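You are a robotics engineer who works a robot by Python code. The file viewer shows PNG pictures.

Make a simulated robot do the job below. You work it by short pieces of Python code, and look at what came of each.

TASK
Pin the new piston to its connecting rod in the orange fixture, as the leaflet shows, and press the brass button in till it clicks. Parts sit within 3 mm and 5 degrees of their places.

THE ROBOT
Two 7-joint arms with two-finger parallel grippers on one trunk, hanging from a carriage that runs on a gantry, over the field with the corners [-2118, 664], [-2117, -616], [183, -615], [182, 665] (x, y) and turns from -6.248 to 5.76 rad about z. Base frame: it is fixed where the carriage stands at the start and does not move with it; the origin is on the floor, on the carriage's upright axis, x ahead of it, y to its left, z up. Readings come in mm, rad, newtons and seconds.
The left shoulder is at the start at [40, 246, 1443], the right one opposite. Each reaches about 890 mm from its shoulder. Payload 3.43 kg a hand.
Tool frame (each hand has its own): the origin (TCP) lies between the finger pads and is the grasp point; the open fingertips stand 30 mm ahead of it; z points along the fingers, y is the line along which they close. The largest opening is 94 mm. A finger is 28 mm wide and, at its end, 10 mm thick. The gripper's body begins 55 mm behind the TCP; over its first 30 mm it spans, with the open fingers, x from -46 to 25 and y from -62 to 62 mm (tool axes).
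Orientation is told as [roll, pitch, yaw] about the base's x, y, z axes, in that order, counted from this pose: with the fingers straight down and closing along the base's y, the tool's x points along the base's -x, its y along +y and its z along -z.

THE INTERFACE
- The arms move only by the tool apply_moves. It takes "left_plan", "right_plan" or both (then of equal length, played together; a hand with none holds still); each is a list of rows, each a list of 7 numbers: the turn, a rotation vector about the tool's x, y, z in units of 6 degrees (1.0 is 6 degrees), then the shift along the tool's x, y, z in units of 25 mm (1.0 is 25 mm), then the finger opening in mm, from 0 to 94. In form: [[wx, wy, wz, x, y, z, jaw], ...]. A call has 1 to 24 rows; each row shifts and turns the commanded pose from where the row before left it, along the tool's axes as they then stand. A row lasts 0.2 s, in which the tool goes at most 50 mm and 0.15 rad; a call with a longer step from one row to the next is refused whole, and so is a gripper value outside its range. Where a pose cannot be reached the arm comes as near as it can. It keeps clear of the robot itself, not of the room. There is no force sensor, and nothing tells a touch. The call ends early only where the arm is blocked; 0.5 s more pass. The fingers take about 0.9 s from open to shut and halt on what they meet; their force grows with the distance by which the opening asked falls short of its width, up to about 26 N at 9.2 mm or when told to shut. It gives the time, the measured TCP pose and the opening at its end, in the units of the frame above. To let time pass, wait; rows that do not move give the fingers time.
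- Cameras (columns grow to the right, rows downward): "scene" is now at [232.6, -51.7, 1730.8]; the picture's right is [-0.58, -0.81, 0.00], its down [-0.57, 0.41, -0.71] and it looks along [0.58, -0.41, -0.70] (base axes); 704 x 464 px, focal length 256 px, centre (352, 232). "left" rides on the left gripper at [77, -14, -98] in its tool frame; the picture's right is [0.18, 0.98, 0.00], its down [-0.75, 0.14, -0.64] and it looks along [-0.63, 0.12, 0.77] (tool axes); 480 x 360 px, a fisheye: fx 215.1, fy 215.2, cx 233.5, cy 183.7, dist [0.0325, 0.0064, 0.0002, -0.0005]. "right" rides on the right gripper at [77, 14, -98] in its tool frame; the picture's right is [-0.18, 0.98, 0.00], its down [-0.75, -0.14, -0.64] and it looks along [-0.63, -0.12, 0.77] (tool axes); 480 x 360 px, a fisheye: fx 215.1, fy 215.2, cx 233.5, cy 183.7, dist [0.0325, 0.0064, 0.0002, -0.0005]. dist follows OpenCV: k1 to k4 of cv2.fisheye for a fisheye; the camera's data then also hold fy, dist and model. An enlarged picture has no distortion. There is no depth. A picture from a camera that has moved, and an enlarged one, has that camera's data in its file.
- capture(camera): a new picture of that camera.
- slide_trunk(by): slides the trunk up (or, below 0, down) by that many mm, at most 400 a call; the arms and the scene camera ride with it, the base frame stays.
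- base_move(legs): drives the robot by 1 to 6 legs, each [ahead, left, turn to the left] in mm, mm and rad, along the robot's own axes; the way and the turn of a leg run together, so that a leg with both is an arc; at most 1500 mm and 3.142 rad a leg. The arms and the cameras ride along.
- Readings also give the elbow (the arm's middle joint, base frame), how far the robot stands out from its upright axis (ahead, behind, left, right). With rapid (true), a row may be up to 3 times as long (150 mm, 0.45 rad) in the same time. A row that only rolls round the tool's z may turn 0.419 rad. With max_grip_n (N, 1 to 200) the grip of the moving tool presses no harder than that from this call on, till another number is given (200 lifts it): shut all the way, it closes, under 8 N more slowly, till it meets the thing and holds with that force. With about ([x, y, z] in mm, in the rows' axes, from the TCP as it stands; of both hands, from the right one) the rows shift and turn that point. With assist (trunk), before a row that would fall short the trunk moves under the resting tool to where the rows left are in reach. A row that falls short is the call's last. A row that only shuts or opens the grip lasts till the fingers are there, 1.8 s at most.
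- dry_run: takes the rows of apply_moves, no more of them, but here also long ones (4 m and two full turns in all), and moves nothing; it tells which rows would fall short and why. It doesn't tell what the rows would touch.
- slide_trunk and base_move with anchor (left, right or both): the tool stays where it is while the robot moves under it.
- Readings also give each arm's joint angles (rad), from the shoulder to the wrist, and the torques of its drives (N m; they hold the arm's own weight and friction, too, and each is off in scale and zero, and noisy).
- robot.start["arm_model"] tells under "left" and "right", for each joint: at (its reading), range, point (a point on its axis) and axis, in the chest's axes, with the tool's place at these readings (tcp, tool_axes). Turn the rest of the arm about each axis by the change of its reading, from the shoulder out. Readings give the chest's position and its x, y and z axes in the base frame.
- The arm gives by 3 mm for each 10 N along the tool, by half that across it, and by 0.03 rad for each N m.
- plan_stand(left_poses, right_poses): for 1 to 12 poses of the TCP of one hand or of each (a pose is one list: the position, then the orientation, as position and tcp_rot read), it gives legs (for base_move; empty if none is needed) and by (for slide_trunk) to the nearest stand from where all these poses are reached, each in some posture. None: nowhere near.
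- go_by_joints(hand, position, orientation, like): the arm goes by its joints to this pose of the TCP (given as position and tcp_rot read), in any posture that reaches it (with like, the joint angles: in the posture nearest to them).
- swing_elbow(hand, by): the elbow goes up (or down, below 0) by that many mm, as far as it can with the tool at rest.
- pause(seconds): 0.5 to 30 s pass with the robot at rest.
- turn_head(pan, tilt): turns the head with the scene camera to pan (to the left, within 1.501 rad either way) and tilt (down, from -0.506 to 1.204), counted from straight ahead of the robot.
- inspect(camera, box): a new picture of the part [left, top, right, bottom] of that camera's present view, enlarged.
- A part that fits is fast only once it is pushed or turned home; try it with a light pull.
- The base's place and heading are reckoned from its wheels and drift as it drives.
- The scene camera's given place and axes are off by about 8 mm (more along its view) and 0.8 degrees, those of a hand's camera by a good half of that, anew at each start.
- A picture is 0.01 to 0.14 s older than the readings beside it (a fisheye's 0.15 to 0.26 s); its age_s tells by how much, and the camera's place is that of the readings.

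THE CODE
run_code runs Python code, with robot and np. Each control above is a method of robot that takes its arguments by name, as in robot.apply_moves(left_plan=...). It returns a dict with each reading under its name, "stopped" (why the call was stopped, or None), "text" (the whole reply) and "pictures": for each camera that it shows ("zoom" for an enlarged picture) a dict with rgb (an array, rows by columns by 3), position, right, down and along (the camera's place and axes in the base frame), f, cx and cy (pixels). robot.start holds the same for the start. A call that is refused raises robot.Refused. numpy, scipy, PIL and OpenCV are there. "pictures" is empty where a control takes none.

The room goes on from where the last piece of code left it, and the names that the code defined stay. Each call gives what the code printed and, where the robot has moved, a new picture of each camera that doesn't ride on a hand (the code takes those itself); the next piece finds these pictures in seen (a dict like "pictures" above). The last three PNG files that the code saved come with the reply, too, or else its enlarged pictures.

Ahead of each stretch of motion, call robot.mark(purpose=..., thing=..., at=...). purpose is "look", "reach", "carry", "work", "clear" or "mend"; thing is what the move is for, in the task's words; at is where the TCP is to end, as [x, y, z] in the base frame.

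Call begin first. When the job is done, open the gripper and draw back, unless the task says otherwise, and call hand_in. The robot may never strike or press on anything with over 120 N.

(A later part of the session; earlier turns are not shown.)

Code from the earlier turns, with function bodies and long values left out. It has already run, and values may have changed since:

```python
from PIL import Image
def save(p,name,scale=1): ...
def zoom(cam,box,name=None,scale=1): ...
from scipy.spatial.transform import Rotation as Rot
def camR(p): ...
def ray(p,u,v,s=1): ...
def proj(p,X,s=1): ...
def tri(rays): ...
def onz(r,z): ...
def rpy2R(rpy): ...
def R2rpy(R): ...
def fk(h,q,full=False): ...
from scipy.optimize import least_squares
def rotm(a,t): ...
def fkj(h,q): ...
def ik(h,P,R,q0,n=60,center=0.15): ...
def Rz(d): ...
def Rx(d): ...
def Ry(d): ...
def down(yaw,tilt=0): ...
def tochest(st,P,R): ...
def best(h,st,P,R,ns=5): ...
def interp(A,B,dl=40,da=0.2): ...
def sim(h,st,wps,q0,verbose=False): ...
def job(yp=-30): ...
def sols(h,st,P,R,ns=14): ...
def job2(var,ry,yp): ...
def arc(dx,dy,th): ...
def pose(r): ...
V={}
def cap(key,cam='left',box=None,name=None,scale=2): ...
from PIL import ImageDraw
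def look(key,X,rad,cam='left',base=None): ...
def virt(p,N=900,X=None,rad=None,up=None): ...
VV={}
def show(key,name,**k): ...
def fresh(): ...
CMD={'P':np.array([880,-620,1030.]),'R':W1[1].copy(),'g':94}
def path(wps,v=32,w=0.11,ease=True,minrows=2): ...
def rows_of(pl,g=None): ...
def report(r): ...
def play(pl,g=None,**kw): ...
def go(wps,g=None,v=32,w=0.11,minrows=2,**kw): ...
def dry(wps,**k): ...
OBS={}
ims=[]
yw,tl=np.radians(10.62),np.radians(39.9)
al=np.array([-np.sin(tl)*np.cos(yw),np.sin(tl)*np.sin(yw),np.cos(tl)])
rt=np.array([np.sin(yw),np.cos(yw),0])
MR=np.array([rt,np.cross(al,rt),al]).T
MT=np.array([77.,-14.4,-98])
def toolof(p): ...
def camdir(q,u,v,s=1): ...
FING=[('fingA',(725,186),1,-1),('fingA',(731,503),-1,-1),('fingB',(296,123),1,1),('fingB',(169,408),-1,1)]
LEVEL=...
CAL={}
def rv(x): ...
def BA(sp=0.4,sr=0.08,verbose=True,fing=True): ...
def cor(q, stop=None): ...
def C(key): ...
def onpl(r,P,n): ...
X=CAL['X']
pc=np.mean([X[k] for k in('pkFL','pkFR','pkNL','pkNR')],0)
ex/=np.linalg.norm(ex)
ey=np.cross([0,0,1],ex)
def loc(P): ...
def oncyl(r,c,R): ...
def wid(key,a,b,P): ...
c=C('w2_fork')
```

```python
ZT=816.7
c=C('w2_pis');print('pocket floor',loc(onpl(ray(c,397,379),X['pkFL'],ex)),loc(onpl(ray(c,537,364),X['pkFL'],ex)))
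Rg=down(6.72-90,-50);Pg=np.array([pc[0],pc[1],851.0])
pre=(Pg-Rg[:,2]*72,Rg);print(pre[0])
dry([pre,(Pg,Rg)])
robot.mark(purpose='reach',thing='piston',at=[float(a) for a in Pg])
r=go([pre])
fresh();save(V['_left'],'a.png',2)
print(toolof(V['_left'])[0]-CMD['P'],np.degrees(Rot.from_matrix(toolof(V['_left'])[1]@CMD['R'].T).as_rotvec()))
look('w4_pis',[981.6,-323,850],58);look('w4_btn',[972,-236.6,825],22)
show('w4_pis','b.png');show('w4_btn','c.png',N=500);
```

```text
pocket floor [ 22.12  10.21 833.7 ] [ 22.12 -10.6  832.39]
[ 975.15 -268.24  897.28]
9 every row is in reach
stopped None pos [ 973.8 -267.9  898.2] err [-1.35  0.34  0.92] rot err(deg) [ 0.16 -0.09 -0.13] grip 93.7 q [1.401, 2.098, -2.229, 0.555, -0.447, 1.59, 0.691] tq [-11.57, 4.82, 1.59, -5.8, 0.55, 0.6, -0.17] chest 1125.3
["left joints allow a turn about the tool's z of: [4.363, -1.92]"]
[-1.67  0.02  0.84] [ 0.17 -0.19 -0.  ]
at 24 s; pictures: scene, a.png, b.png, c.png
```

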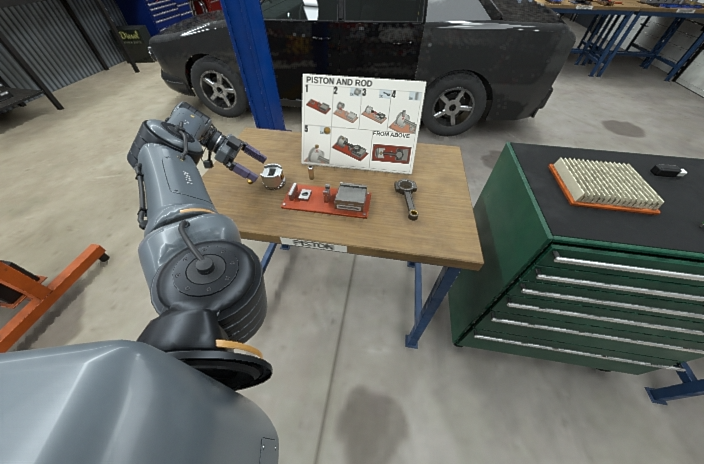

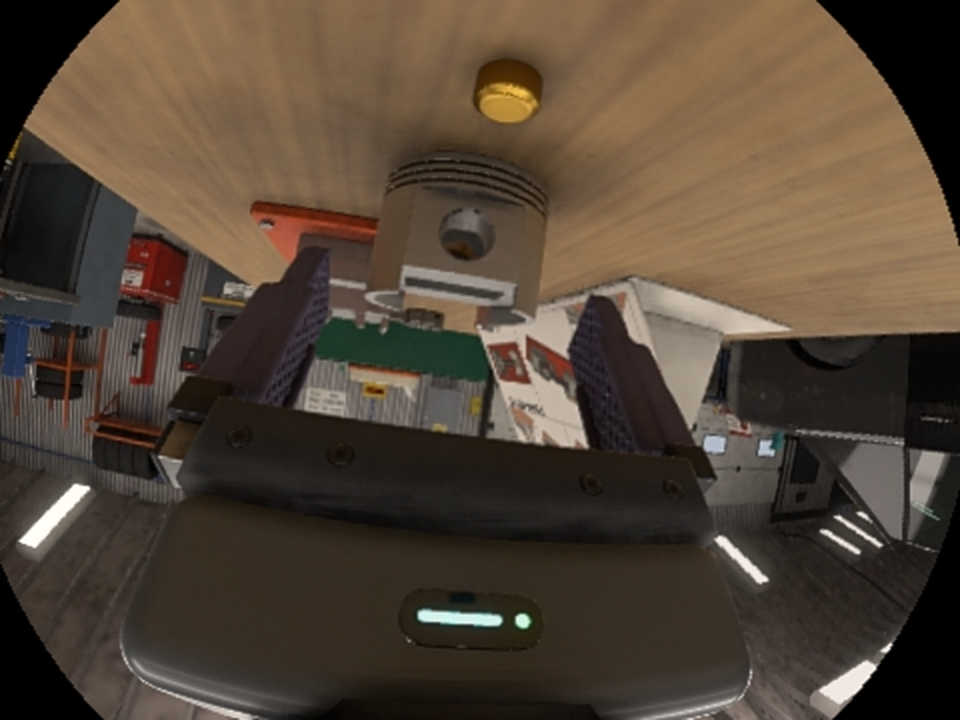

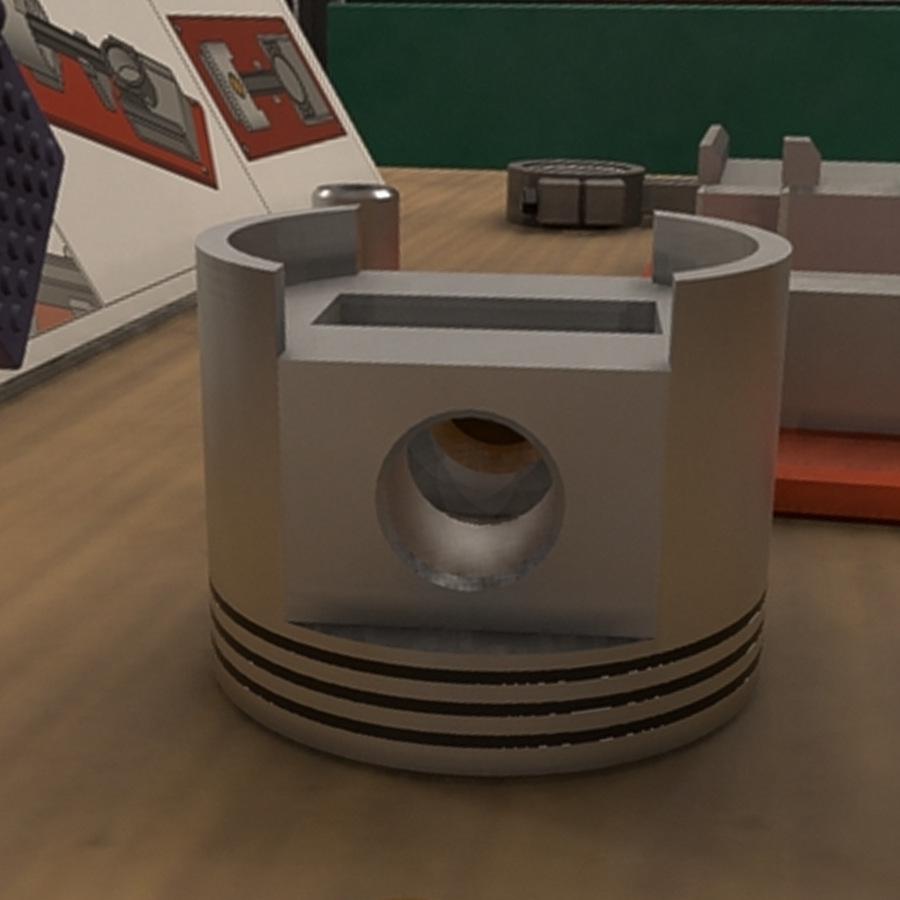

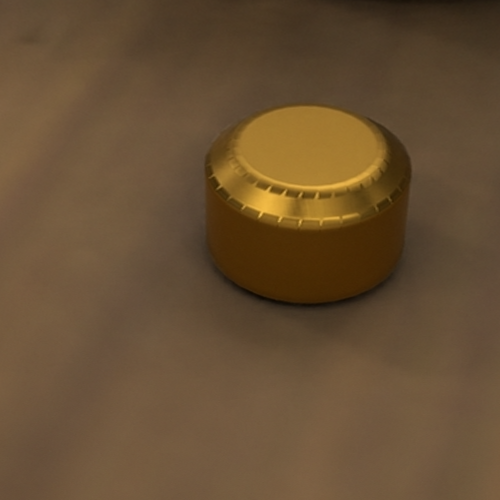

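```python
OBS['w4_pis']=dict(pkFR=(340,294),pkNR=(656,301),pkNL=(662,333),pkFL=(312,324),skFR=(357,206),skNR=(654,211),skFL=(274,264),skNL=(675,281),flFL=(277,361),flNL=(671,371),flFR=(358,271),pin=(356,190),fFoL=(783,140))
OBS['w4_btn']=dict(btn=(309,147))
OBS['s2_pis'].pop('pkNL');OBS['w4_pis'].pop('fFoL')
look('w4_bolt',[885,-400,830],35);show('w4_bolt','a.png',N=600)
BA(verbose=False)
X=CAL['X'];print({k:X[k] for k in ('hole','pin','btn','pkFL','pkNR','skFL','boltFL','boltNL')})
```

```text
cost 53.14006329417063 n 359 mount [[  0.28   0.4   -0.57   2.92   4.03 -14.88]
 [ -0.46   0.46  -0.02   5.75   3.25  -4.62]] sd [0.11 0.11 0.09 0.42 0.43 1.43] fing [14.06 49.73] rms 0.1346817462163955
stops {'s2': array([-0.  ,  0.  , -0.  ,  0.01,  0.01, -0.01]), 'w1': array([ 0.04,  0.11,  0.01,  0.12,  0.05, -0.34]), 'w2': array([ 0.05, -0.03, -0.11, -0.22, -0.29, -0.09]), 'w3': array([ 0.05, -0.03, -0.  , -0.4 ,  0.38,  0.28]), 'w4': array([-0.14,  0.  ,  0.07,  1.03, -0.29,  0.  ])}
worst [('w4_pis', 'pin', array([-0.13, -0.74])), ('w4_pis', 'skFL', array([-0.1 ,  0.66])), ('s2_seat', 'seatFL', array([0.47, 0.11])), ('s2_seat', 'seatNR', array([-0.1 , -0.46])), ('s2_seat', 'seatFR', array([0.05, 0.47]))]
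{'hole': array([ 921.33, -452.  ,  842.18]), 'pin': array([1033.82, -442.61,  870.69]), 'btn': array([ 970.69, -232.48,  831.68]), 'pkFL': array([1000.98, -305.62,  868.52]), 'pkNR': array([ 959.47, -333.12,  868.52]), 'skFL': array([ 998.85, -285.74,  878.76]), 'boltFL': array([ 971.84, -395.85,  833.26]), 'boltNL': array([ 870.51, -396.37,  833.29])}
at 24 s; pictures: a.png
```

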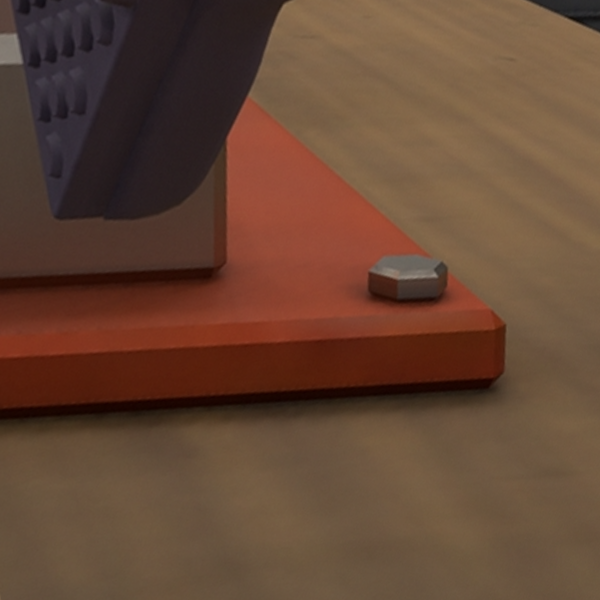

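```python
OBS['w4_bolt']=dict(boltNL=(408,264))
OBS['w4_pis'].pop('skFL');OBS['w4_pis'].pop('pin')
BA(sp=1.0,sr=0.15,verbose=False)
Pt,Rt=toolof(V['_left'])
look('s2_f4',Pt+[0,-20,-15],85,'scene');q=show('s2_f4','a.png')
def draw(key,polys,name,col=(0,255,0),stop=None,q=None):
    q=q or VV[key];c=cor(q,stop or key.split('_')[0]);im=Image.fromarray(q['rgb']);d=ImageDraw.Draw(im)
    for pl in polys:
        uv=proj(c,np.array(pl))
        if len(uv)==1: d.ellipse([uv[0,0]-2,uv[0,1]-2,uv[0,0]+2,uv[0,1]+2],outline=col)
        else: d.line([tuple(a) for a in uv],fill=col,width=1)
    if name: im.save(name)
    return im
def fingers(P,R,Y):
    out=[]
    for s in(-1,1):
        for yy in (Y,Y+10): out.append([P+R@[14,s*yy,10],P+R@[14,s*yy,30],P+R@[-14,s*yy,30],P+R@[-14,s*yy,10]])
    return out
X=CAL['X']
draw('s2_f4',fingers(Pt,Rt,CAL['fg'][1])+[[X[k]] for k in X],'b.png');
```

```text
cost 33.37720326951581 n 357 mount [[  0.26   0.28  -0.49   3.17   3.41 -11.09]
 [ -0.44   0.54   0.01   4.71   3.1    1.7 ]] sd [0.13 0.16 0.12 0.53 0.55 2.29] fing [13.79 48.58] rms 0.11293463300299895
stops {'s2': array([-0.01,  0.02,  0.  ,  0.07,  0.05,  0.03]), 'w1': array([ 0.04,  0.15, -0.02,  0.3 , -0.31, -1.11]), 'w2': array([ 0.01, -0.02, -0.15, -0.17,  0.05, -0.27]), 'w3': array([ 0.04, -0.01, -0.01, -0.52,  0.65,  0.6 ]), 'w4': array([-0.02, -0.05,  0.18,  1.25, -0.96,  0.07])}
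worst [('s2_seat', 'seatFL', array([0.48, 0.1 ])), ('s2_seat', 'seatNR', array([-0.1 , -0.47])), ('s2_seat', 'seatFR', array([0.06, 0.43])), ('w1_pis', 'flFR', array([ 0.06, -0.36])), ('s2_tray', 'rNoL', array([0.04, 0.31]))]
at 24 s; pictures: a.png, b.png
```

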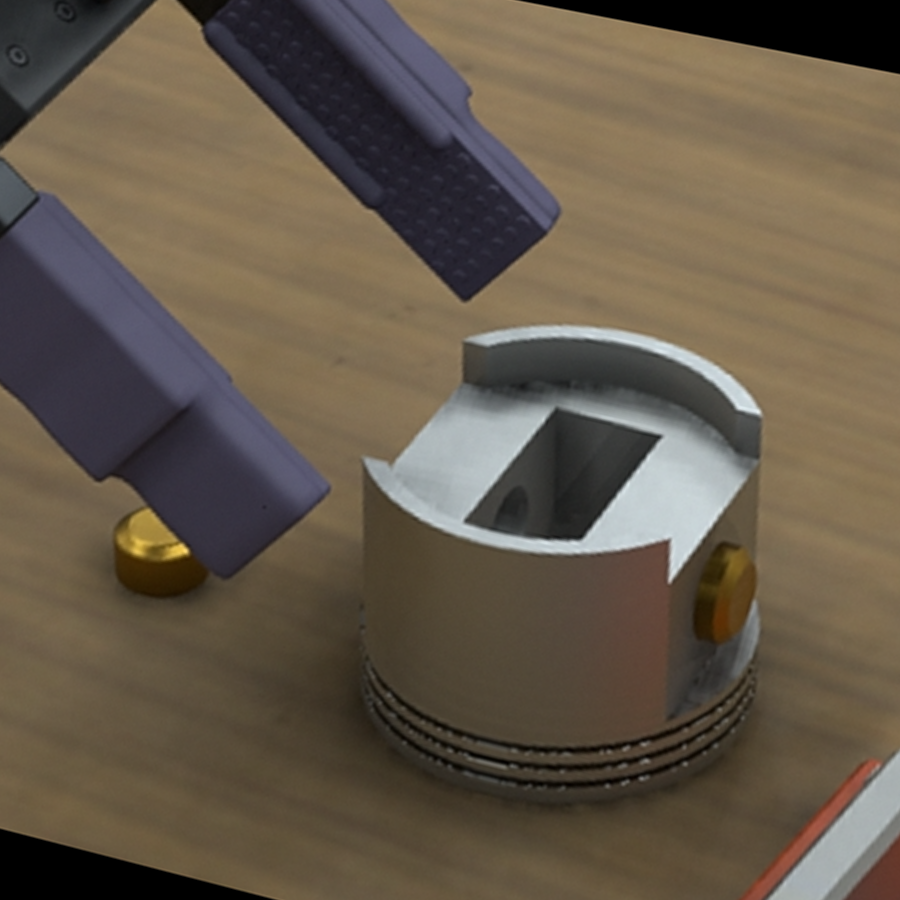

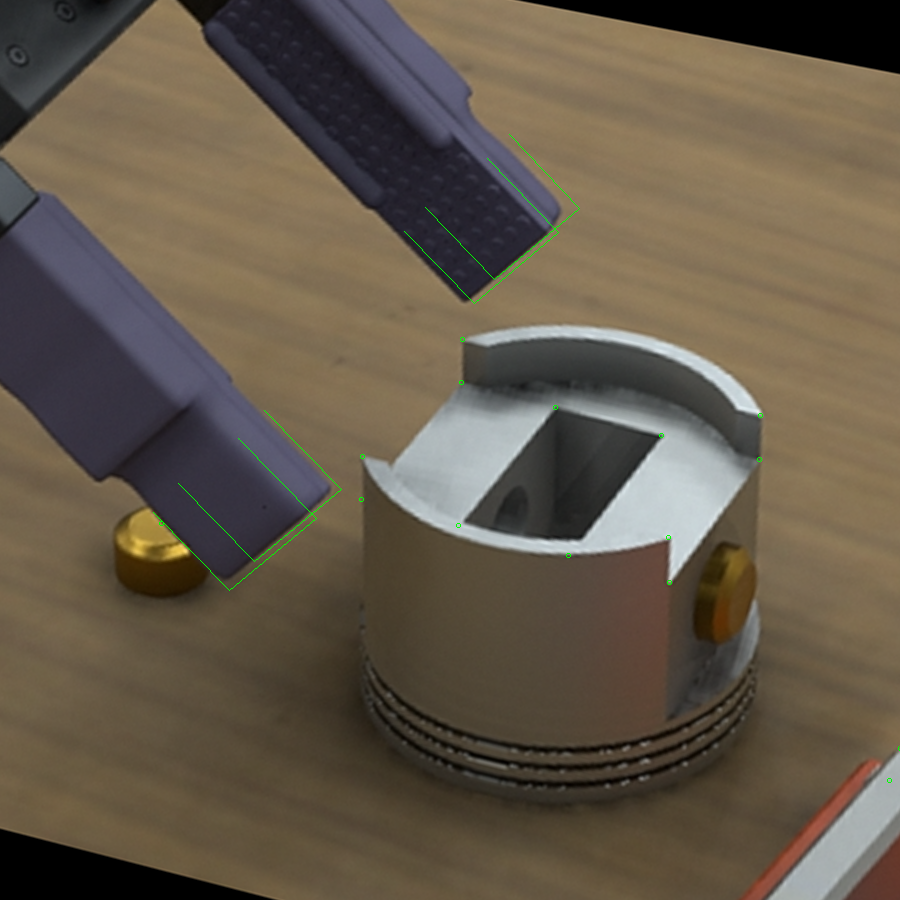

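```python
V['s4_f']=V['s2_f4'];VV['s4_f']=VV['s2_f4']
OBS['s4_f']=dict(pkFL=(556,408),pkFR=(663,436),skFL=(463,339),skNL=(362,458),skNR=(669,539),skFR=(762,416),flNR=(670,584),flFL=(463,383))
TOBS=[('s4_f',(466,303),'w4_pis',1,1,0),('s4_f',(552,229),'w4_pis',-1,1,0),('s4_f',(331,490),'w4_pis',-1,-1,0)]
FING=[(k,uv,a,b,0) for k,uv,a,b in FING]
def BA(sp=1.0,sr=0.12,verbose=False):
    cnt={}
    for k,o in OBS.items():
        for n in o: cnt.setdefault(n,set()).add(k.split('_')[0])
    lev={n for L in LEVEL for n in L}
    names=[n for n in cnt if len(cnt[n])>1 or n in lev]
    stops=sorted({k.split('_')[0] for k in OBS})
    X0=[]
    for n in names:
        if n in CAL.get('X',{}): X0.append(CAL['X'][n]);continue
        rs=[ray(VV[k],*o[n]) for k,o in OBS.items() if n in o]
        X0.append(tri(rs)[0] if len(cnt[n])>1 else onz(rs[0],850))
    ob=[(k,n,stops.index(k.split('_')[0]),names.index(n),camdir(VV[k],*o[n]),VV[k]['src']) for k,o in OBS.items() for n in o if n in names]
    Rc=np.array([camR(o[5]) for o in ob]);Pc=np.array([o[5]['position'] for o in ob]);D=np.array([o[4] for o in ob]);si=np.array([o[2] for o in ob]);ni=np.array([o[3] for o in ob]);sc=np.array([o[5]['cam']=='scene' for o in ob]).astype(int)
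    E1=np.cross(D,[0,1.,0]);E1/=np.linalg.norm(E1,axis=1)[:,None];E2=np.cross(D,E1)
    FD=[camdir(V[f[0]],*f[1],2) for f in FING];TD=[camdir(VV[t[0]],*t[1]) for t in TOBS]
    ns=len(stops);TC=-MR.T@MT
    def unpack(x): return x[:12].reshape(2,6),x[12:14],x[14:14+6*ns].reshape(ns,6),x[14+6*ns:].reshape(-1,3)
    def res(x,raw=False):
        m,fg,s,X=unpack(x);Rs=Rot.from_rotvec(np.radians(s[:,:3])).as_matrix();Rm=Rot.from_rotvec(np.radians(m[:,:3])).as_matrix()
        c=np.einsum('nji,nj->ni',Rc,X[ni]-Pc)
        c=np.einsum('nji,nj->ni',Rs[si],c-s[si,3:])
        c=np.einsum('nji,nj->ni',Rm[sc],c-m[sc,3:])
        e=np.c_[(c*E1).sum(1),(c*E2).sum(1)]
        if raw: return e
        sig=0.08+np.linalg.norm(c,axis=1)*np.where(sc,0.0003,0.0005)
        out=[(e/sig[:,None]).ravel(),m[0,:3]/0.5,m[0,3:]/[4,4,9],m[1,:3]/0.8,m[1,3:]/[8,8,15],(s[:,:3]/sr).ravel(),(s[:,3:]/sp).ravel(),[(fg[0]-13.7)/0.5,(fg[1]-48)/2]]
        for L in LEVEL:
            z=np.array([X[names.index(n),2] for n in L if n in names]);out.append((z-z.mean())/0.1)
        for (k,uv,a,b,dy),d in zip(FING,FD):
            c=Rm[0].T@(MR.T@(np.array([a*fg[0],b*(fg[1]+dy),29.8])-MT)-m[0,3:]);out.append((c-d*(c@d))/0.4)
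        for (k,uv,hk,a,b,dy),d in zip(TOBS,TD):
            i=stops.index(hk.split('_')[0]);j=stops.index(k.split('_')[0]);h=V[hk];g=V[k]
            W=h['position']+camR(h)@(s[i,3:]+Rs[i]@MR.T@(np.array([a*fg[0],b*(fg[1]+dy),29.8])-MT))
            c=Rm[1].T@(Rs[j].T@(camR(g).T@(W-g['position'])-s[j,3:])-m[1,3:]);out.append((c-d*(c@d))/0.4)
        return np.concatenate(out)
    x0=np.r_[CAL['m'].ravel(),CAL['fg'],np.ravel([CAL['s'].get(k,np.zeros(6)) for k in stops]),np.ravel(X0)]
    so=least_squares(res,x0,loss='soft_l1',f_scale=2)
    m,fg,s,X=unpack(so.x);e=res(so.x,True)
    cov=np.linalg.pinv(so.jac.T@so.jac);sd=np.sqrt(np.diag(cov))
    CAL.update(m=m,fg=fg,s=dict(zip(stops,s)),X=dict(zip(names,X)))
    print('cost',round(so.cost,1),'n',len(so.fun),'mount',m,'sd',sd[:6],'fing',fg,'rms',np.sqrt((e**2).mean()).round(3))
    print('stops',CAL['s'])
    print('worst',[(ob[i][0],ob[i][1],e[i].round(2)) for i in np.argsort(-np.linalg.norm(e,axis=1))[:4]])
    if verbose:
        for n in sorted(names): print(n,CAL['X'][n],sd[14+6*ns+3*names.index(n):][:3])
BA()
def tooltrue(p,stop):
    p=p.get('src',p);R=camR(p);P=np.array(p['position'],float);s=CAL['s'][stop];P=P+R@s[3:];R=R@rv(np.radians(s[:3]))@MR.T;return P-R@MT,R
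for k in('w1_pis','w2_pis','w3_pis','w4_pis'): print(k,'true',tooltrue(V[k],k[:2])[0],'cam',toolof(V[k])[0],'read',V[k]['tool'][0])
print(CMD['P'])
X=CAL['X'];pc=np.mean([X[k] for k in('pkFL','pkFR','pkNL','pkNR')],0)
ex=(X['pkFL']+X['pkFR']+X['flFL']+X['flFR']-X['pkNL']-X['pkNR']-X['flNL']-X['flNR']);ex[2]=0;ex/=np.linalg.norm(ex);ey=np.cross([0,0,1],ex)
print('piston',pc,np.degrees(np.arctan2(ex[1],ex[0])),'hole',X['hole'],'bolts',np.linalg.norm(X['boltFL']-X['boltNL']),np.linalg.norm(X['boltFL']-X['boltFR']))
print('crown',loc(oncyl(ray(C('w4_pis'),490,778),pc,37.8)))
print(np.degrees(Rot.from_matrix(tooltrue(V['w4_pis'],'w4')[1]@CMD['R'].T).as_rotvec()))
```

```text
cost 36.4 n 388 mount [[ 0.27  0.29 -0.49  3.13  3.14 -9.18]
 [-0.51  0.52  0.02  5.64  2.11  5.27]] sd [0.12 0.14 0.11 0.47 0.41 0.82] fing [13.75 48.12] rms 0.114
stops {'s2': array([ 0.  ,  0.01,  0.  ,  0.08,  0.25, -0.26]), 's4': array([-0.01, -0.  , -0.  ,  0.  , -0.22,  0.28]), 'w1': array([ 0.03,  0.11, -0.01,  0.35, -0.31, -1.27]), 'w2': array([-0.01, -0.02, -0.12, -0.28,  0.4 , -0.2 ]), 'w3': array([ 0.04, -0.02, -0.01, -0.51,  0.8 ,  0.67]), 'w4': array([-0.02, -0.05,  0.17,  1.38, -1.51, -0.29])}
worst [('s2_seat', 'seatNR', array([-0.11, -0.49])), ('s2_seat', 'seatFL', array([0.46, 0.11])), ('s2_seat', 'seatFR', array([0.04, 0.45])), ('w1_pis', 'flFR', array([ 0.06, -0.39]))]
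w1_pis true [ 879.62 -621.32 1031.01] cam [ 880.09 -622.48 1030.27] read [ 880.7 -620.5 1031.2]
w2_pis true [ 939.69 -420.24 1000.63] cam [ 939.92 -419.94 1000.21] read [ 941.6 -419.8 1000.3]
w3_pis true [ 975.33 -286.49  935.01] cam [ 975.56 -285.43  934.69] read [ 974.9 -285.   936.2]
w4_pis true [ 974.45 -267.66  896.49] cam [ 973.48 -268.22  898.12] read [ 973.8 -267.9  898.2]
[ 975.15 -268.24  897.28]
piston [ 981.06 -323.09  866.28] 6.5254519151665775 hole [ 922.4  -454.45  840.34] bolts 100.43104451648789 260.7367543642382
crown [ -3.17  37.67 818.59]
[ 0.19 -0.37 -0.05]
at 24 s; pictures: none, as the robot has not moved
```

```python
ZT=818.4
Rg=down(6.55-90,-50);Pg=np.array([pc[0]+0.5,pc[1],852.5])
robot.mark(purpose='reach',thing='piston',at=[float(a) for a in Pg])
r=go([(Pg,Rg)],v=18)
fresh();look('w5_pis',[981,-323,850],58);show('w5_pis','a.png')
look('s5_f',[981,-300,850],95,'scene');show('s5_f','b.png');
```

```text
stopped None pos [ 982.7 -321.9  852. ] err [ 1.14  1.19 -0.5 ] rot err(deg) [ 0.16 -0.09  0.04] grip 93.7 q [1.457, 2.112, -2.175, 0.735, -0.52, 1.379, 0.654] tq [-10.72, 4.57, 3.83, -4.43, 0.32, 0.51, -0.27] chest 1125.3
["left joints allow a turn about the tool's z of: [4.712, -2.793]"]
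at 26 s; pictures: scene, a.png, b.png
```

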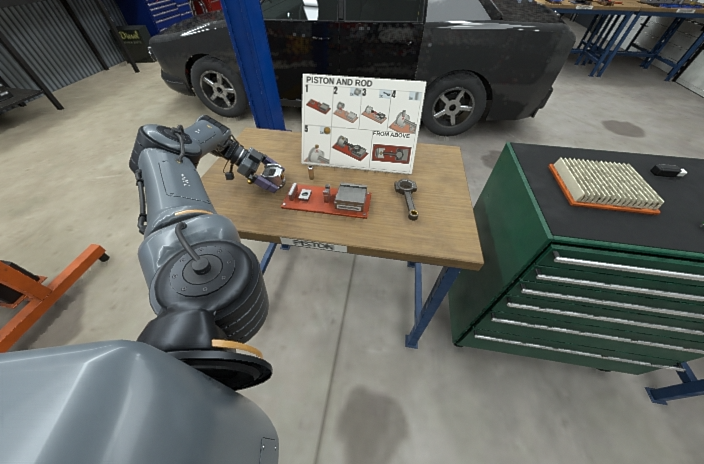

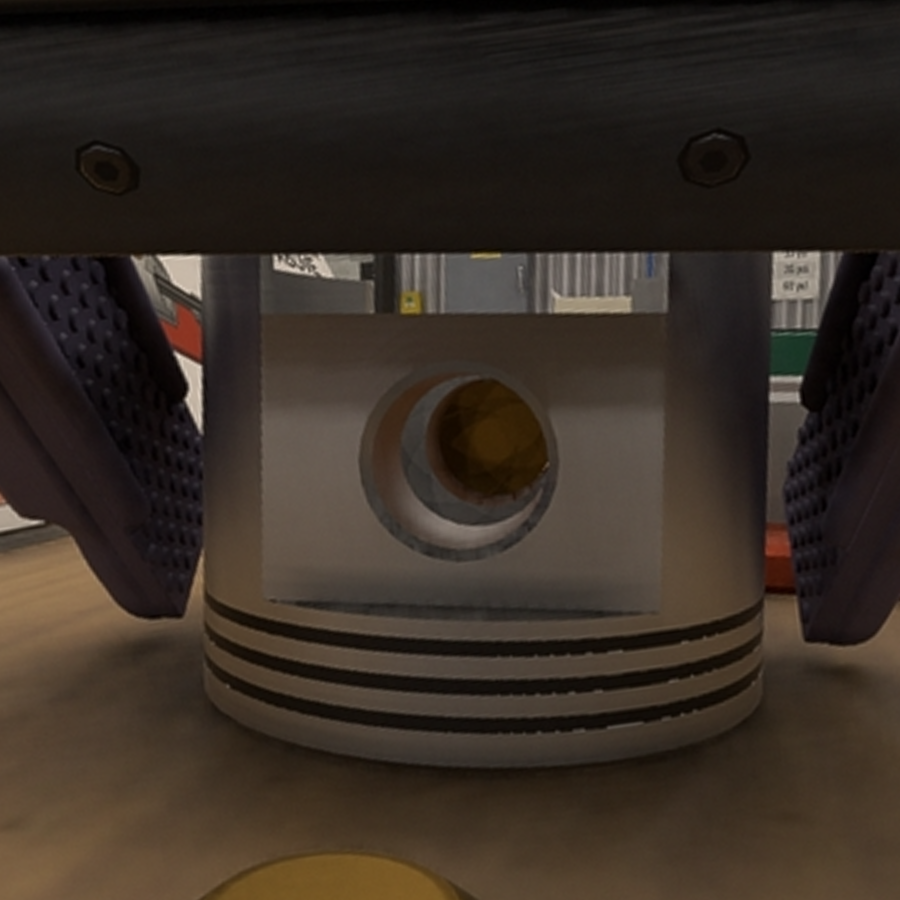

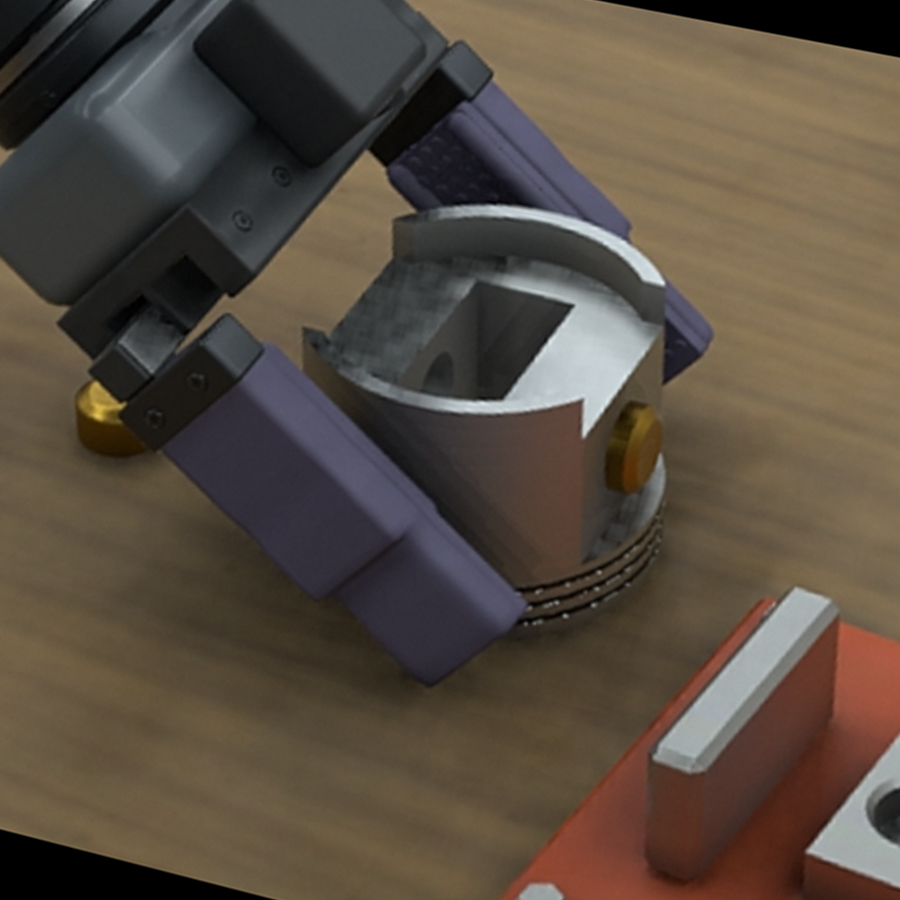

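```python
def grip(g,n=1,**kw): return play([(CMD['P'],CMD['R'])]*n,g,**kw)
r=grip(0)
fresh();look('w6_pis',[981,-323,850],58);show('w6_pis','a.png')
cap('fingA2',box=[120,112,190,202],name='b.png');
```

```text
stopped None pos [ 982.7 -321.8  852.1] err [ 1.14  1.29 -0.4 ] rot err(deg) [ 0.16 -0.09  0.04] grip 79.4 q [1.457, 2.11, -2.176, 0.731, -0.518, 1.382, 0.656] tq [-10.55, 4.61, 2.84, -4.89, 0.46, 0.47, -0.17] chest 1125.3
["left joints allow a turn about the tool's z of: [4.712, -2.793]"]
at 27 s; pictures: scene, a.png, b.png
```

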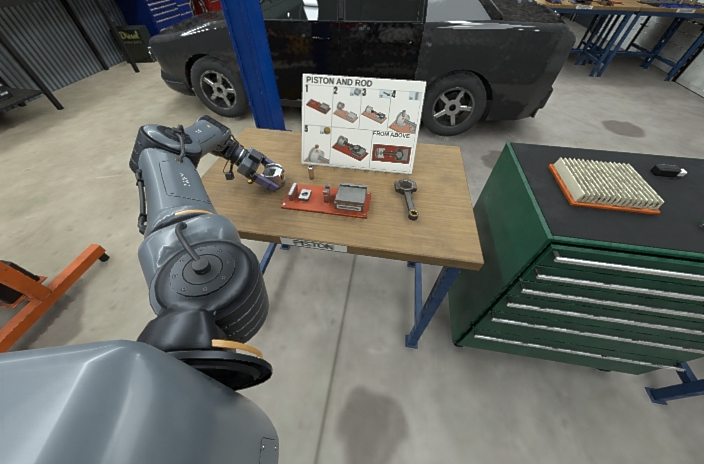

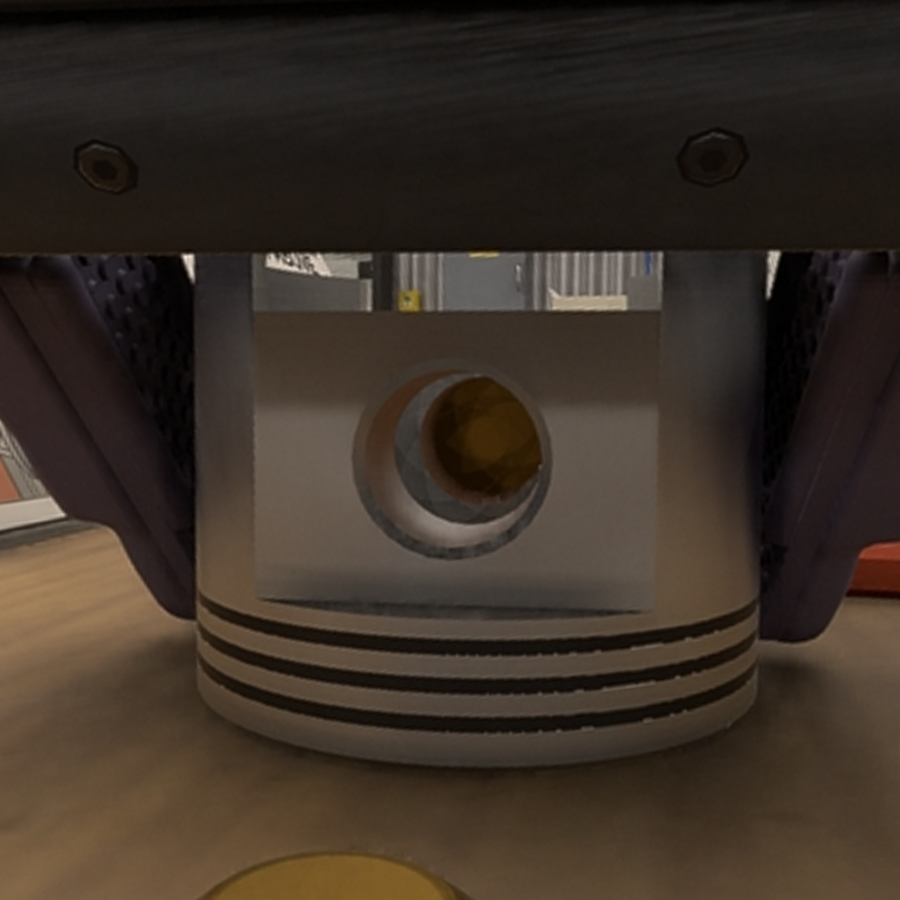

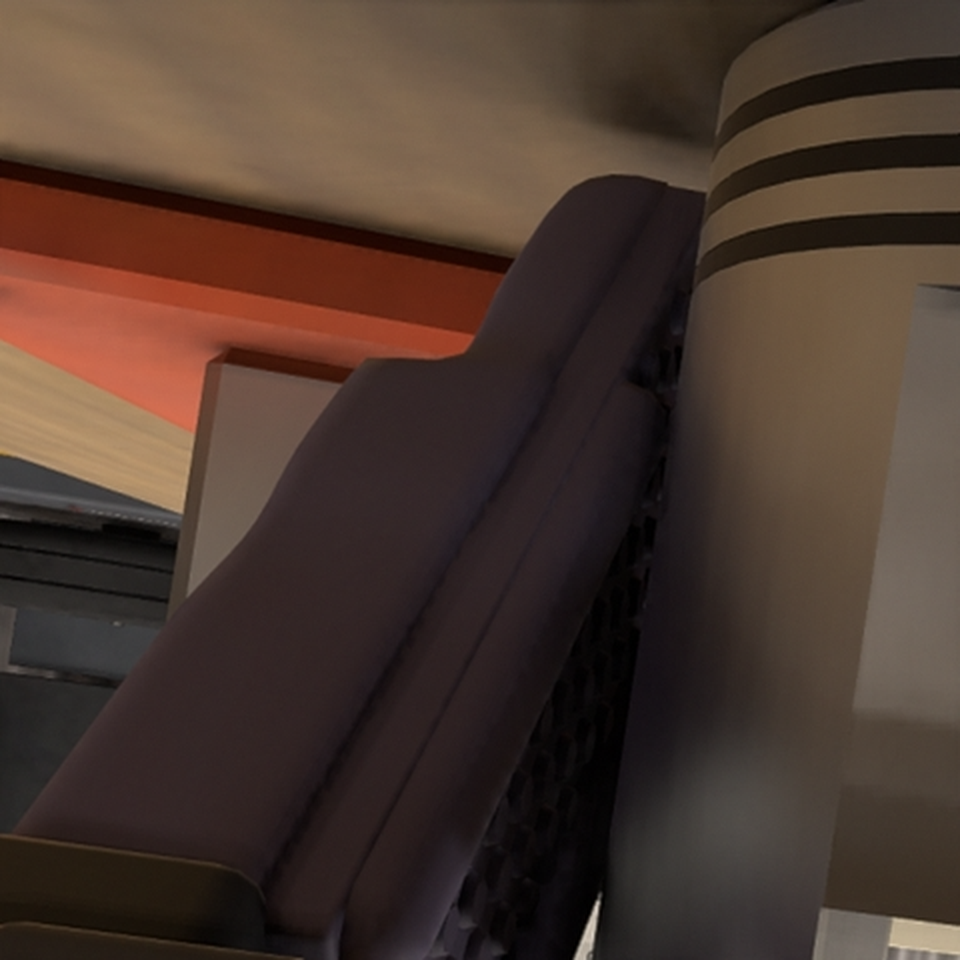

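```python
FY=np.degrees(np.arctan2((X['boltFR']+X['boltNR']-X['boltFL']-X['boltNL'])[0],-(X['boltFR']+X['boltNR']-X['boltFL']-X['boltNL'])[1]));print('fixture yaw',FY)
Rp=down(-90+FY,40);Pp=np.array([X['hole'][0],X['hole'][1]-2.1,X['hole'][2]+31.1])
wps=[(Pg+[0,0,35],Rg),([965,-355,935],down(-85,-25)),([935,-430,940],down(-88.5,22)),(Pp+[0,-1,32],Rp)]
dry(wps,v=25,w=0.09)
robot.mark(purpose='carry',thing='piston',at=[float(a) for a in Pp])
r=go(wps,v=25,w=0.09)
fresh();save(V['_left'],'c.png',2)
look('w7_pis',Pp+[0,10,25],75);show('w7_pis','a.png')
look('s7_f',Pp+[0,-15,10],95,'scene');show('s7_f','b.png');
```

```text
fixture yaw 0.29478064857546465
21 every row is in reach
stopped None pos [ 923.1 -457.3  905. ] err [0.7  0.25 1.56] rot err(deg) [-0.12  0.13  0.2 ] grip 80.2 q [-0.312, 2.194, -0.74, 1.557, -1.229, 0.408, 1.105] tq [6.92, 22.6, -0.46, -5.59, -2.05, -0.39, -0.29] chest 1123.7
["left joints allow a turn about the tool's z of: [4.538, -1.92]"]
at 32 s; pictures: scene, c.png, a.png, b.png
```

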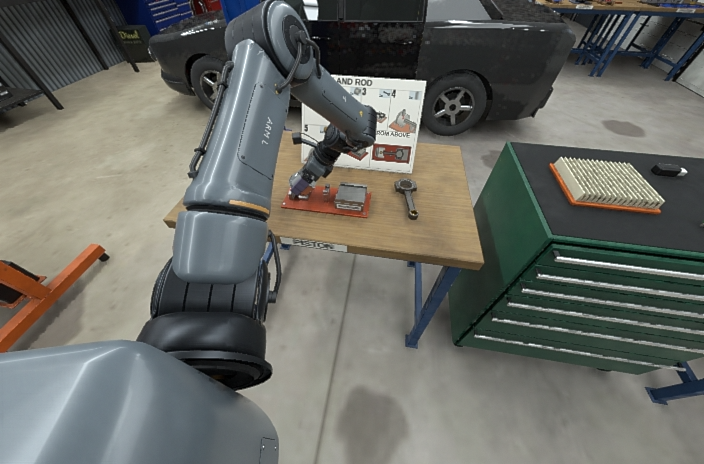

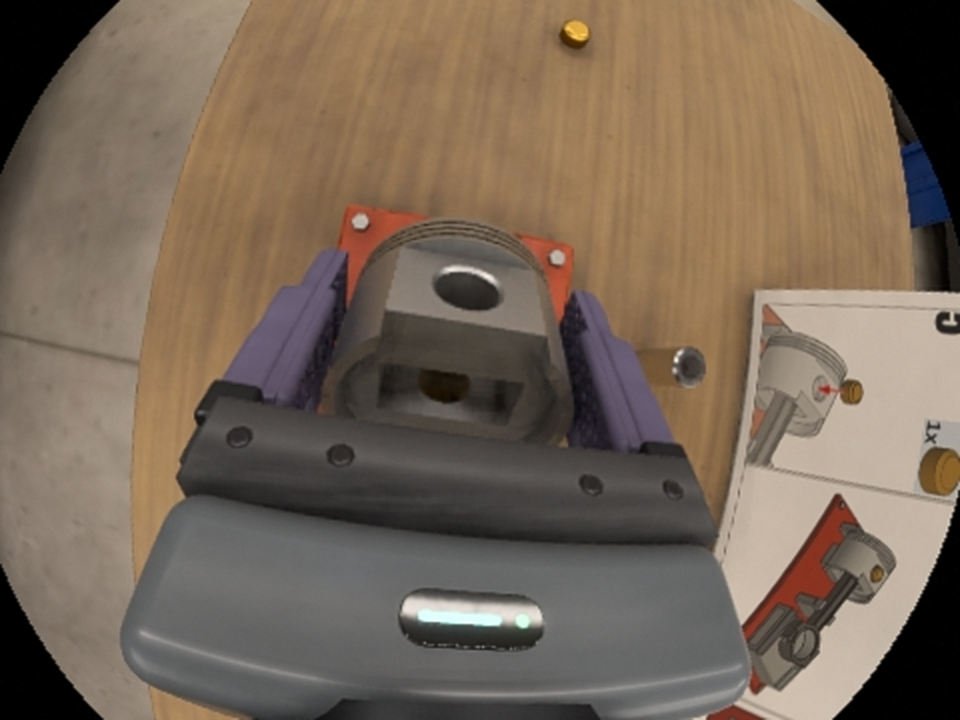

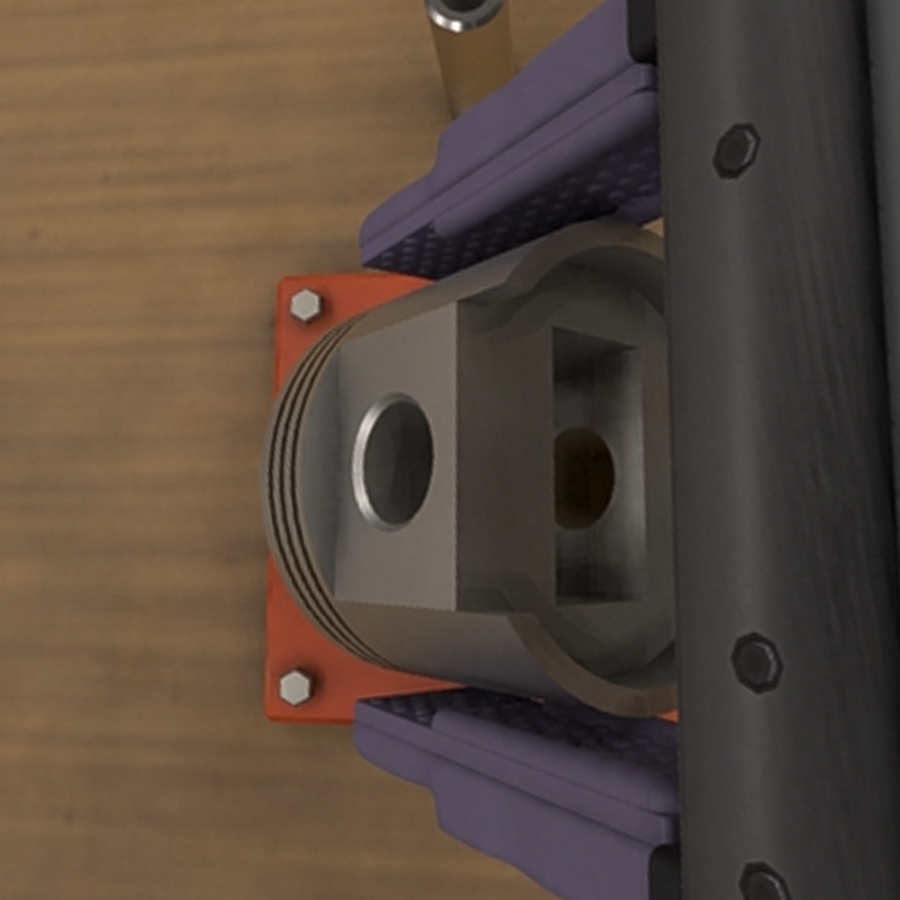

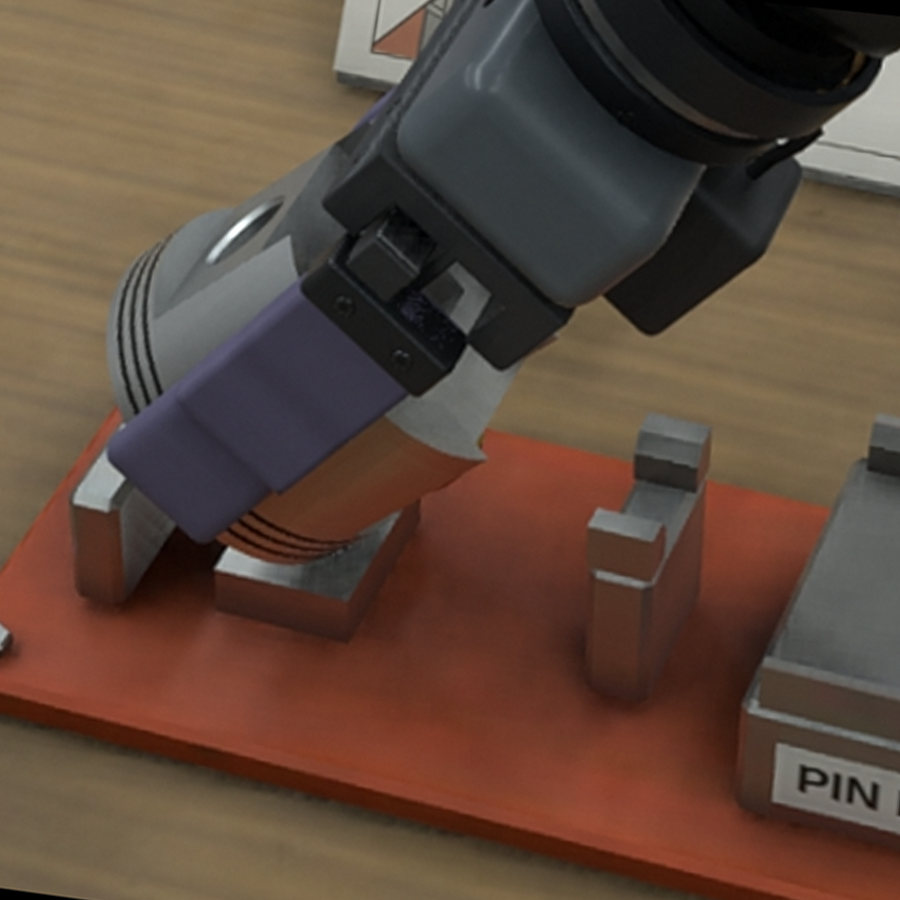

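```python
OBS['w7_pis']=dict(boltFL=(305,304),boltNL=(295,687))
look('w7_pin',X['pin'],25);look('w7_btn',X['btn'],25);look('w7_p2',Pp+[0,0,35],50)
ims=[]
for k in ('w7_pin','w7_btn'):
    q=virt(V[k],N=500);VV[k]=q;ims.append(q['rgb'])
Image.fromarray(np.hstack(ims)).save('a.png')
# piston model: (c,b,a)
PM=dict(flFL=(22,31.1,48),flNL=(-22,31.1,48),flFR=(22,-31.1,48),flNR=(-22,-31.1,48),loFL=(21.8,31.1,15.5),loNL=(-21.8,31.1,15.5),pkFL=(22,11.15,48),pkNL=(-22,11.15,48),pkFR=(22,-11.15,48),pkNR=(-22,-11.15,48),bore=(0,31.1,31.8),skFL=(22,31,58),skNL=(-22,31,58),skFR=(22,-31,58),skNR=(-22,-31,58))
def fitpose(obs,model,P0,R0):
    rs=[(ray(c,*uv),np.array(model[n],float)) for c,o in obs for n,uv in o.items()]
    def res(x):
        R=rv(x[3:])@R0;return np.concatenate([np.cross(x[:3]+R@m-o,d) for (o,d),m in rs])
    so=least_squares(res,np.r_[P0,0,0,0],loss='soft_l1',f_scale=0.3)
    print('fit resid',np.linalg.norm(so.fun.reshape(-1,3),axis=1))
    return so.x[:3],rv(so.x[3:])@R0
def circ(c,r,ax,a0=0,a1=360,n=48):
    t=np.radians(np.linspace(a0,a1,n));u,v=np.eye(3)[(ax+1)%3],np.eye(3)[(ax+2)%3];return np.array(c,float)+r*(np.outer(np.cos(t),u)+np.outer(np.sin(t),v))
def pisw(P,R):
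    L=[circ((0,0,0),38,2),circ((0,0,15.5),38,2),circ((0,0,58),38,2,-54.6,54.6),circ((0,0,58),38,2,125.4,234.6),circ((0,31.1,31.8),11.2,1),circ((0,-31.1,31.8),9.5,1),circ((0,-37,31.8),7,1),
       [PM[k] for k in('pkFL','pkNL','pkNR','pkFR','pkFL')],[PM[k] for k in('skFL','flFL','loFL','loNL','flNL','skNL','flNL','flFL')]]
    return [P+np.array(l,float)@R.T for l in L]
CAL['s']['w7']=np.zeros(6)
o7=dict(flFL=(456,303),flNL=(456,612),loFL=(340,345),loNL=(335,600),pkFL=(553,326),pkNL=(556,606),pkFR=(641,347),pkNR=(646,600),bore=(393,462))
Pq,Rq=fitpose([(C('w7_pis'),o7)],PM,np.array([922,-440,885.]),Rx(45))
print(Pq,Rot.from_matrix(Rq).as_euler('xyz',degrees=True))
Pt,Rt=toolof(V['w7_pis']);print('tool',Pt,'piston in tool',Rt.T@(Pq-Pt),Rt.T@Rq)
W=np.vstack(pisw(Pq,Rq));print('lowest',W[W[:,2].argmin()],'max y',W[W[:,1].argmax()])
draw('w7_pis',pisw(Pq,Rq),'b.png');draw('s7_f',pisw(Pq,Rq)+[[X[k]] for k in X],'c.png');
```

```text
fit resid [0.12 0.04 0.19 0.4  0.05 0.09 0.1  0.21 0.33]
[ 922.04 -439.12  870.24] [46.01  0.4   0.39]
tool [ 922.51 -458.8   904.57] piston in tool [-6.89 -0.18 38.97] [[-0.    0.99 -0.11]
 [ 1.    0.    0.  ]
 [ 0.   -0.11 -0.99]]
lowest [ 920.76 -465.51  842.92] max y [ 920.78 -412.75  897.57]
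at 32 s; pictures: a.png, b.png, c.png
```

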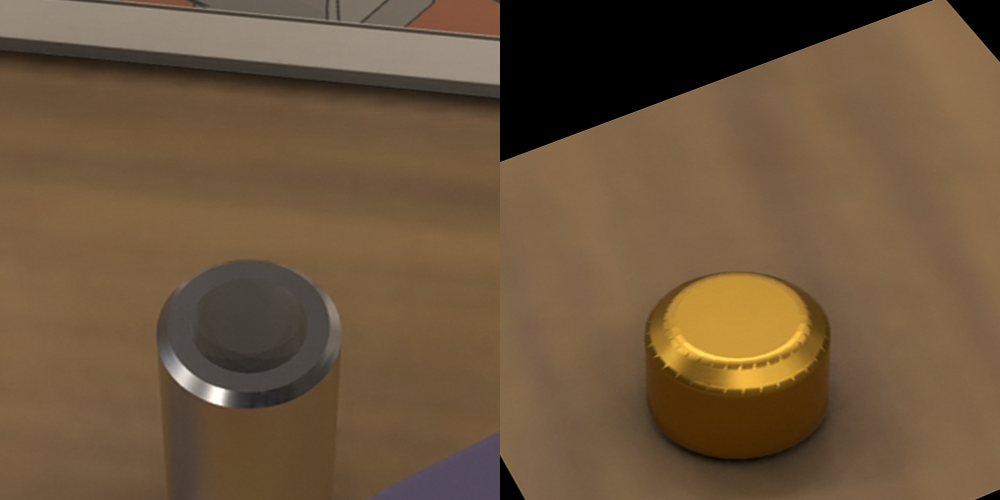

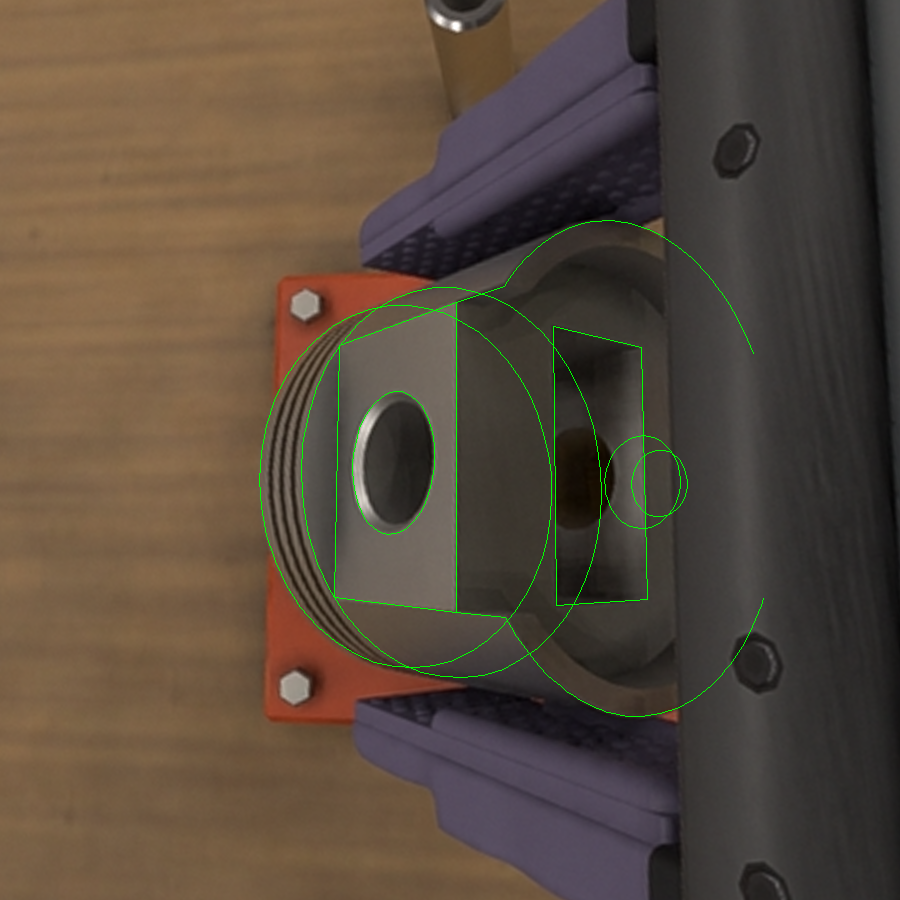

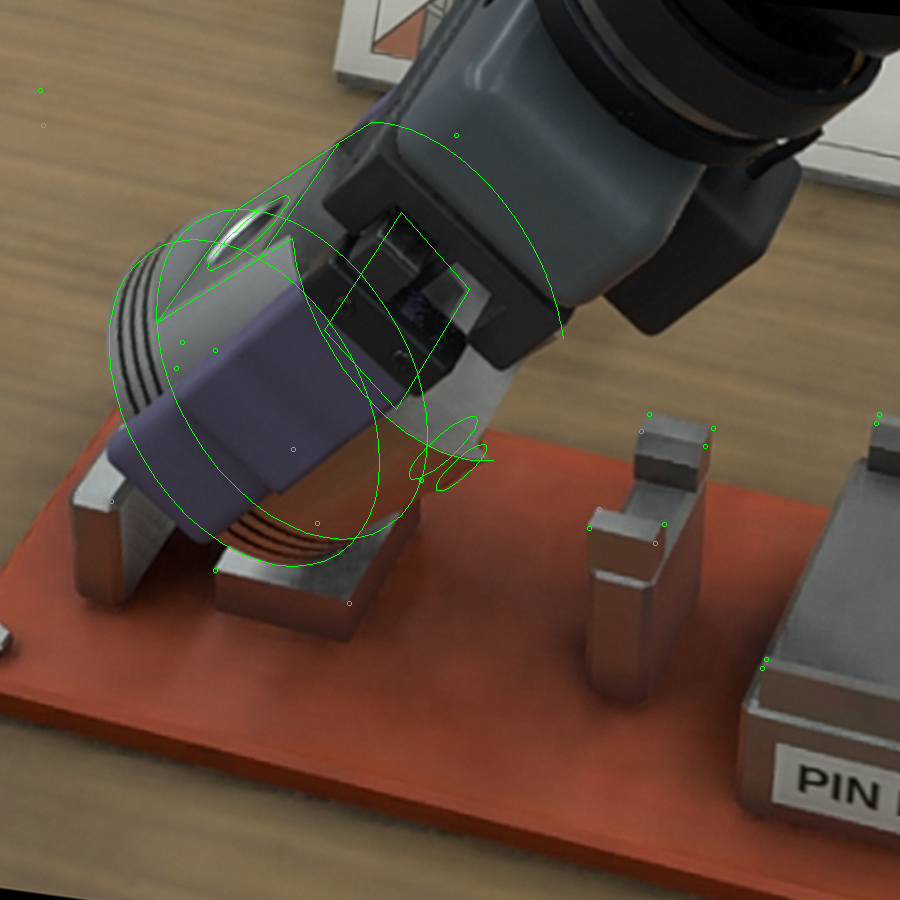

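```python
OBS['w7_pin']=dict(pin=(249,326));OBS['w7_btn']=dict(btn=(238,316))
pin_t=Rt.T@(Pq-Pt);pin_R=Rt.T@Rq
Ru=down(-90+FY,-6);Pset=np.array([905,-332,ZT]);Pu=Pset-Ru@pin_t
print(Pu,Rot.from_matrix(Ru@pin_R).as_euler('xyz',degrees=True))
Rg2=down(-90+FY,-52);Pg2=Pset+[0,0,38.7]+Rg2[:,2]*10.5;print(Pg2)
st=(173.4,-567.5,-73.2,1124)
sim('left',st,[('a',(CMD['P']+[0,5,40],down(-90,30))),('u',(Pu,Ru)),('g',(Pg2,Rg2))],r['left_joint angles'],True)
wps=[(CMD['P']+[0,2,32],down(-90+FY,33)),([912,-385,935],down(-90+FY,8)),(Pu+[0,-4,45],Ru),(Pu+[0,0,14],Ru)]
dry(wps,v=25,w=0.09)
robot.mark(purpose='mend',thing='piston',at=[float(a) for a in Pu])
r=go(wps,v=25,w=0.09)
fresh()
look('w8_pis',Pset+[0,0,50],55);show('w8_pis','a.png')
look('s8_f',Pset+[0,-15,40],95,'scene');show('s8_f','b.png');
```

```text
[ 905.12 -321.07  856.43] [0.16 0.07 0.11]
[ 905.04 -340.27  850.64]
a [-0.09  2.3  -0.91  1.62 -1.11  0.5   1.05] 0.26 0.0 elbow [ 689. -492. 1329.] wrist [ 922. -548. 1108.]
u [ 0.66  2.31 -1.77  1.52 -0.54  0.67  0.8 ] 0.26 0.0 elbow [ 643. -331. 1282.] wrist [ 905. -301. 1045.]
g [ 1.32  2.34 -2.1   1.17 -0.38  1.27  0.68] 0.23 0.0 elbow [ 611. -255. 1163.] wrist [ 904. -191.  968.]
12 every row is in reach
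stopped None pos [ 906.2 -322.6  871.2] err [ 1.08 -1.53  0.77] rot err(deg) [ 0.1   0.   -0.08] grip 79.9 q [0.698, 2.334, -1.723, 1.52, -0.646, 0.672, 0.742] tq [-7.39, 19.04, 3.58, -5.94, 0.16, 0.09, -0.2] chest 1122.9
["left joints allow a turn about the tool's z of: [4.712, -2.618]"]
at 35 s; pictures: scene, a.png, b.png
```

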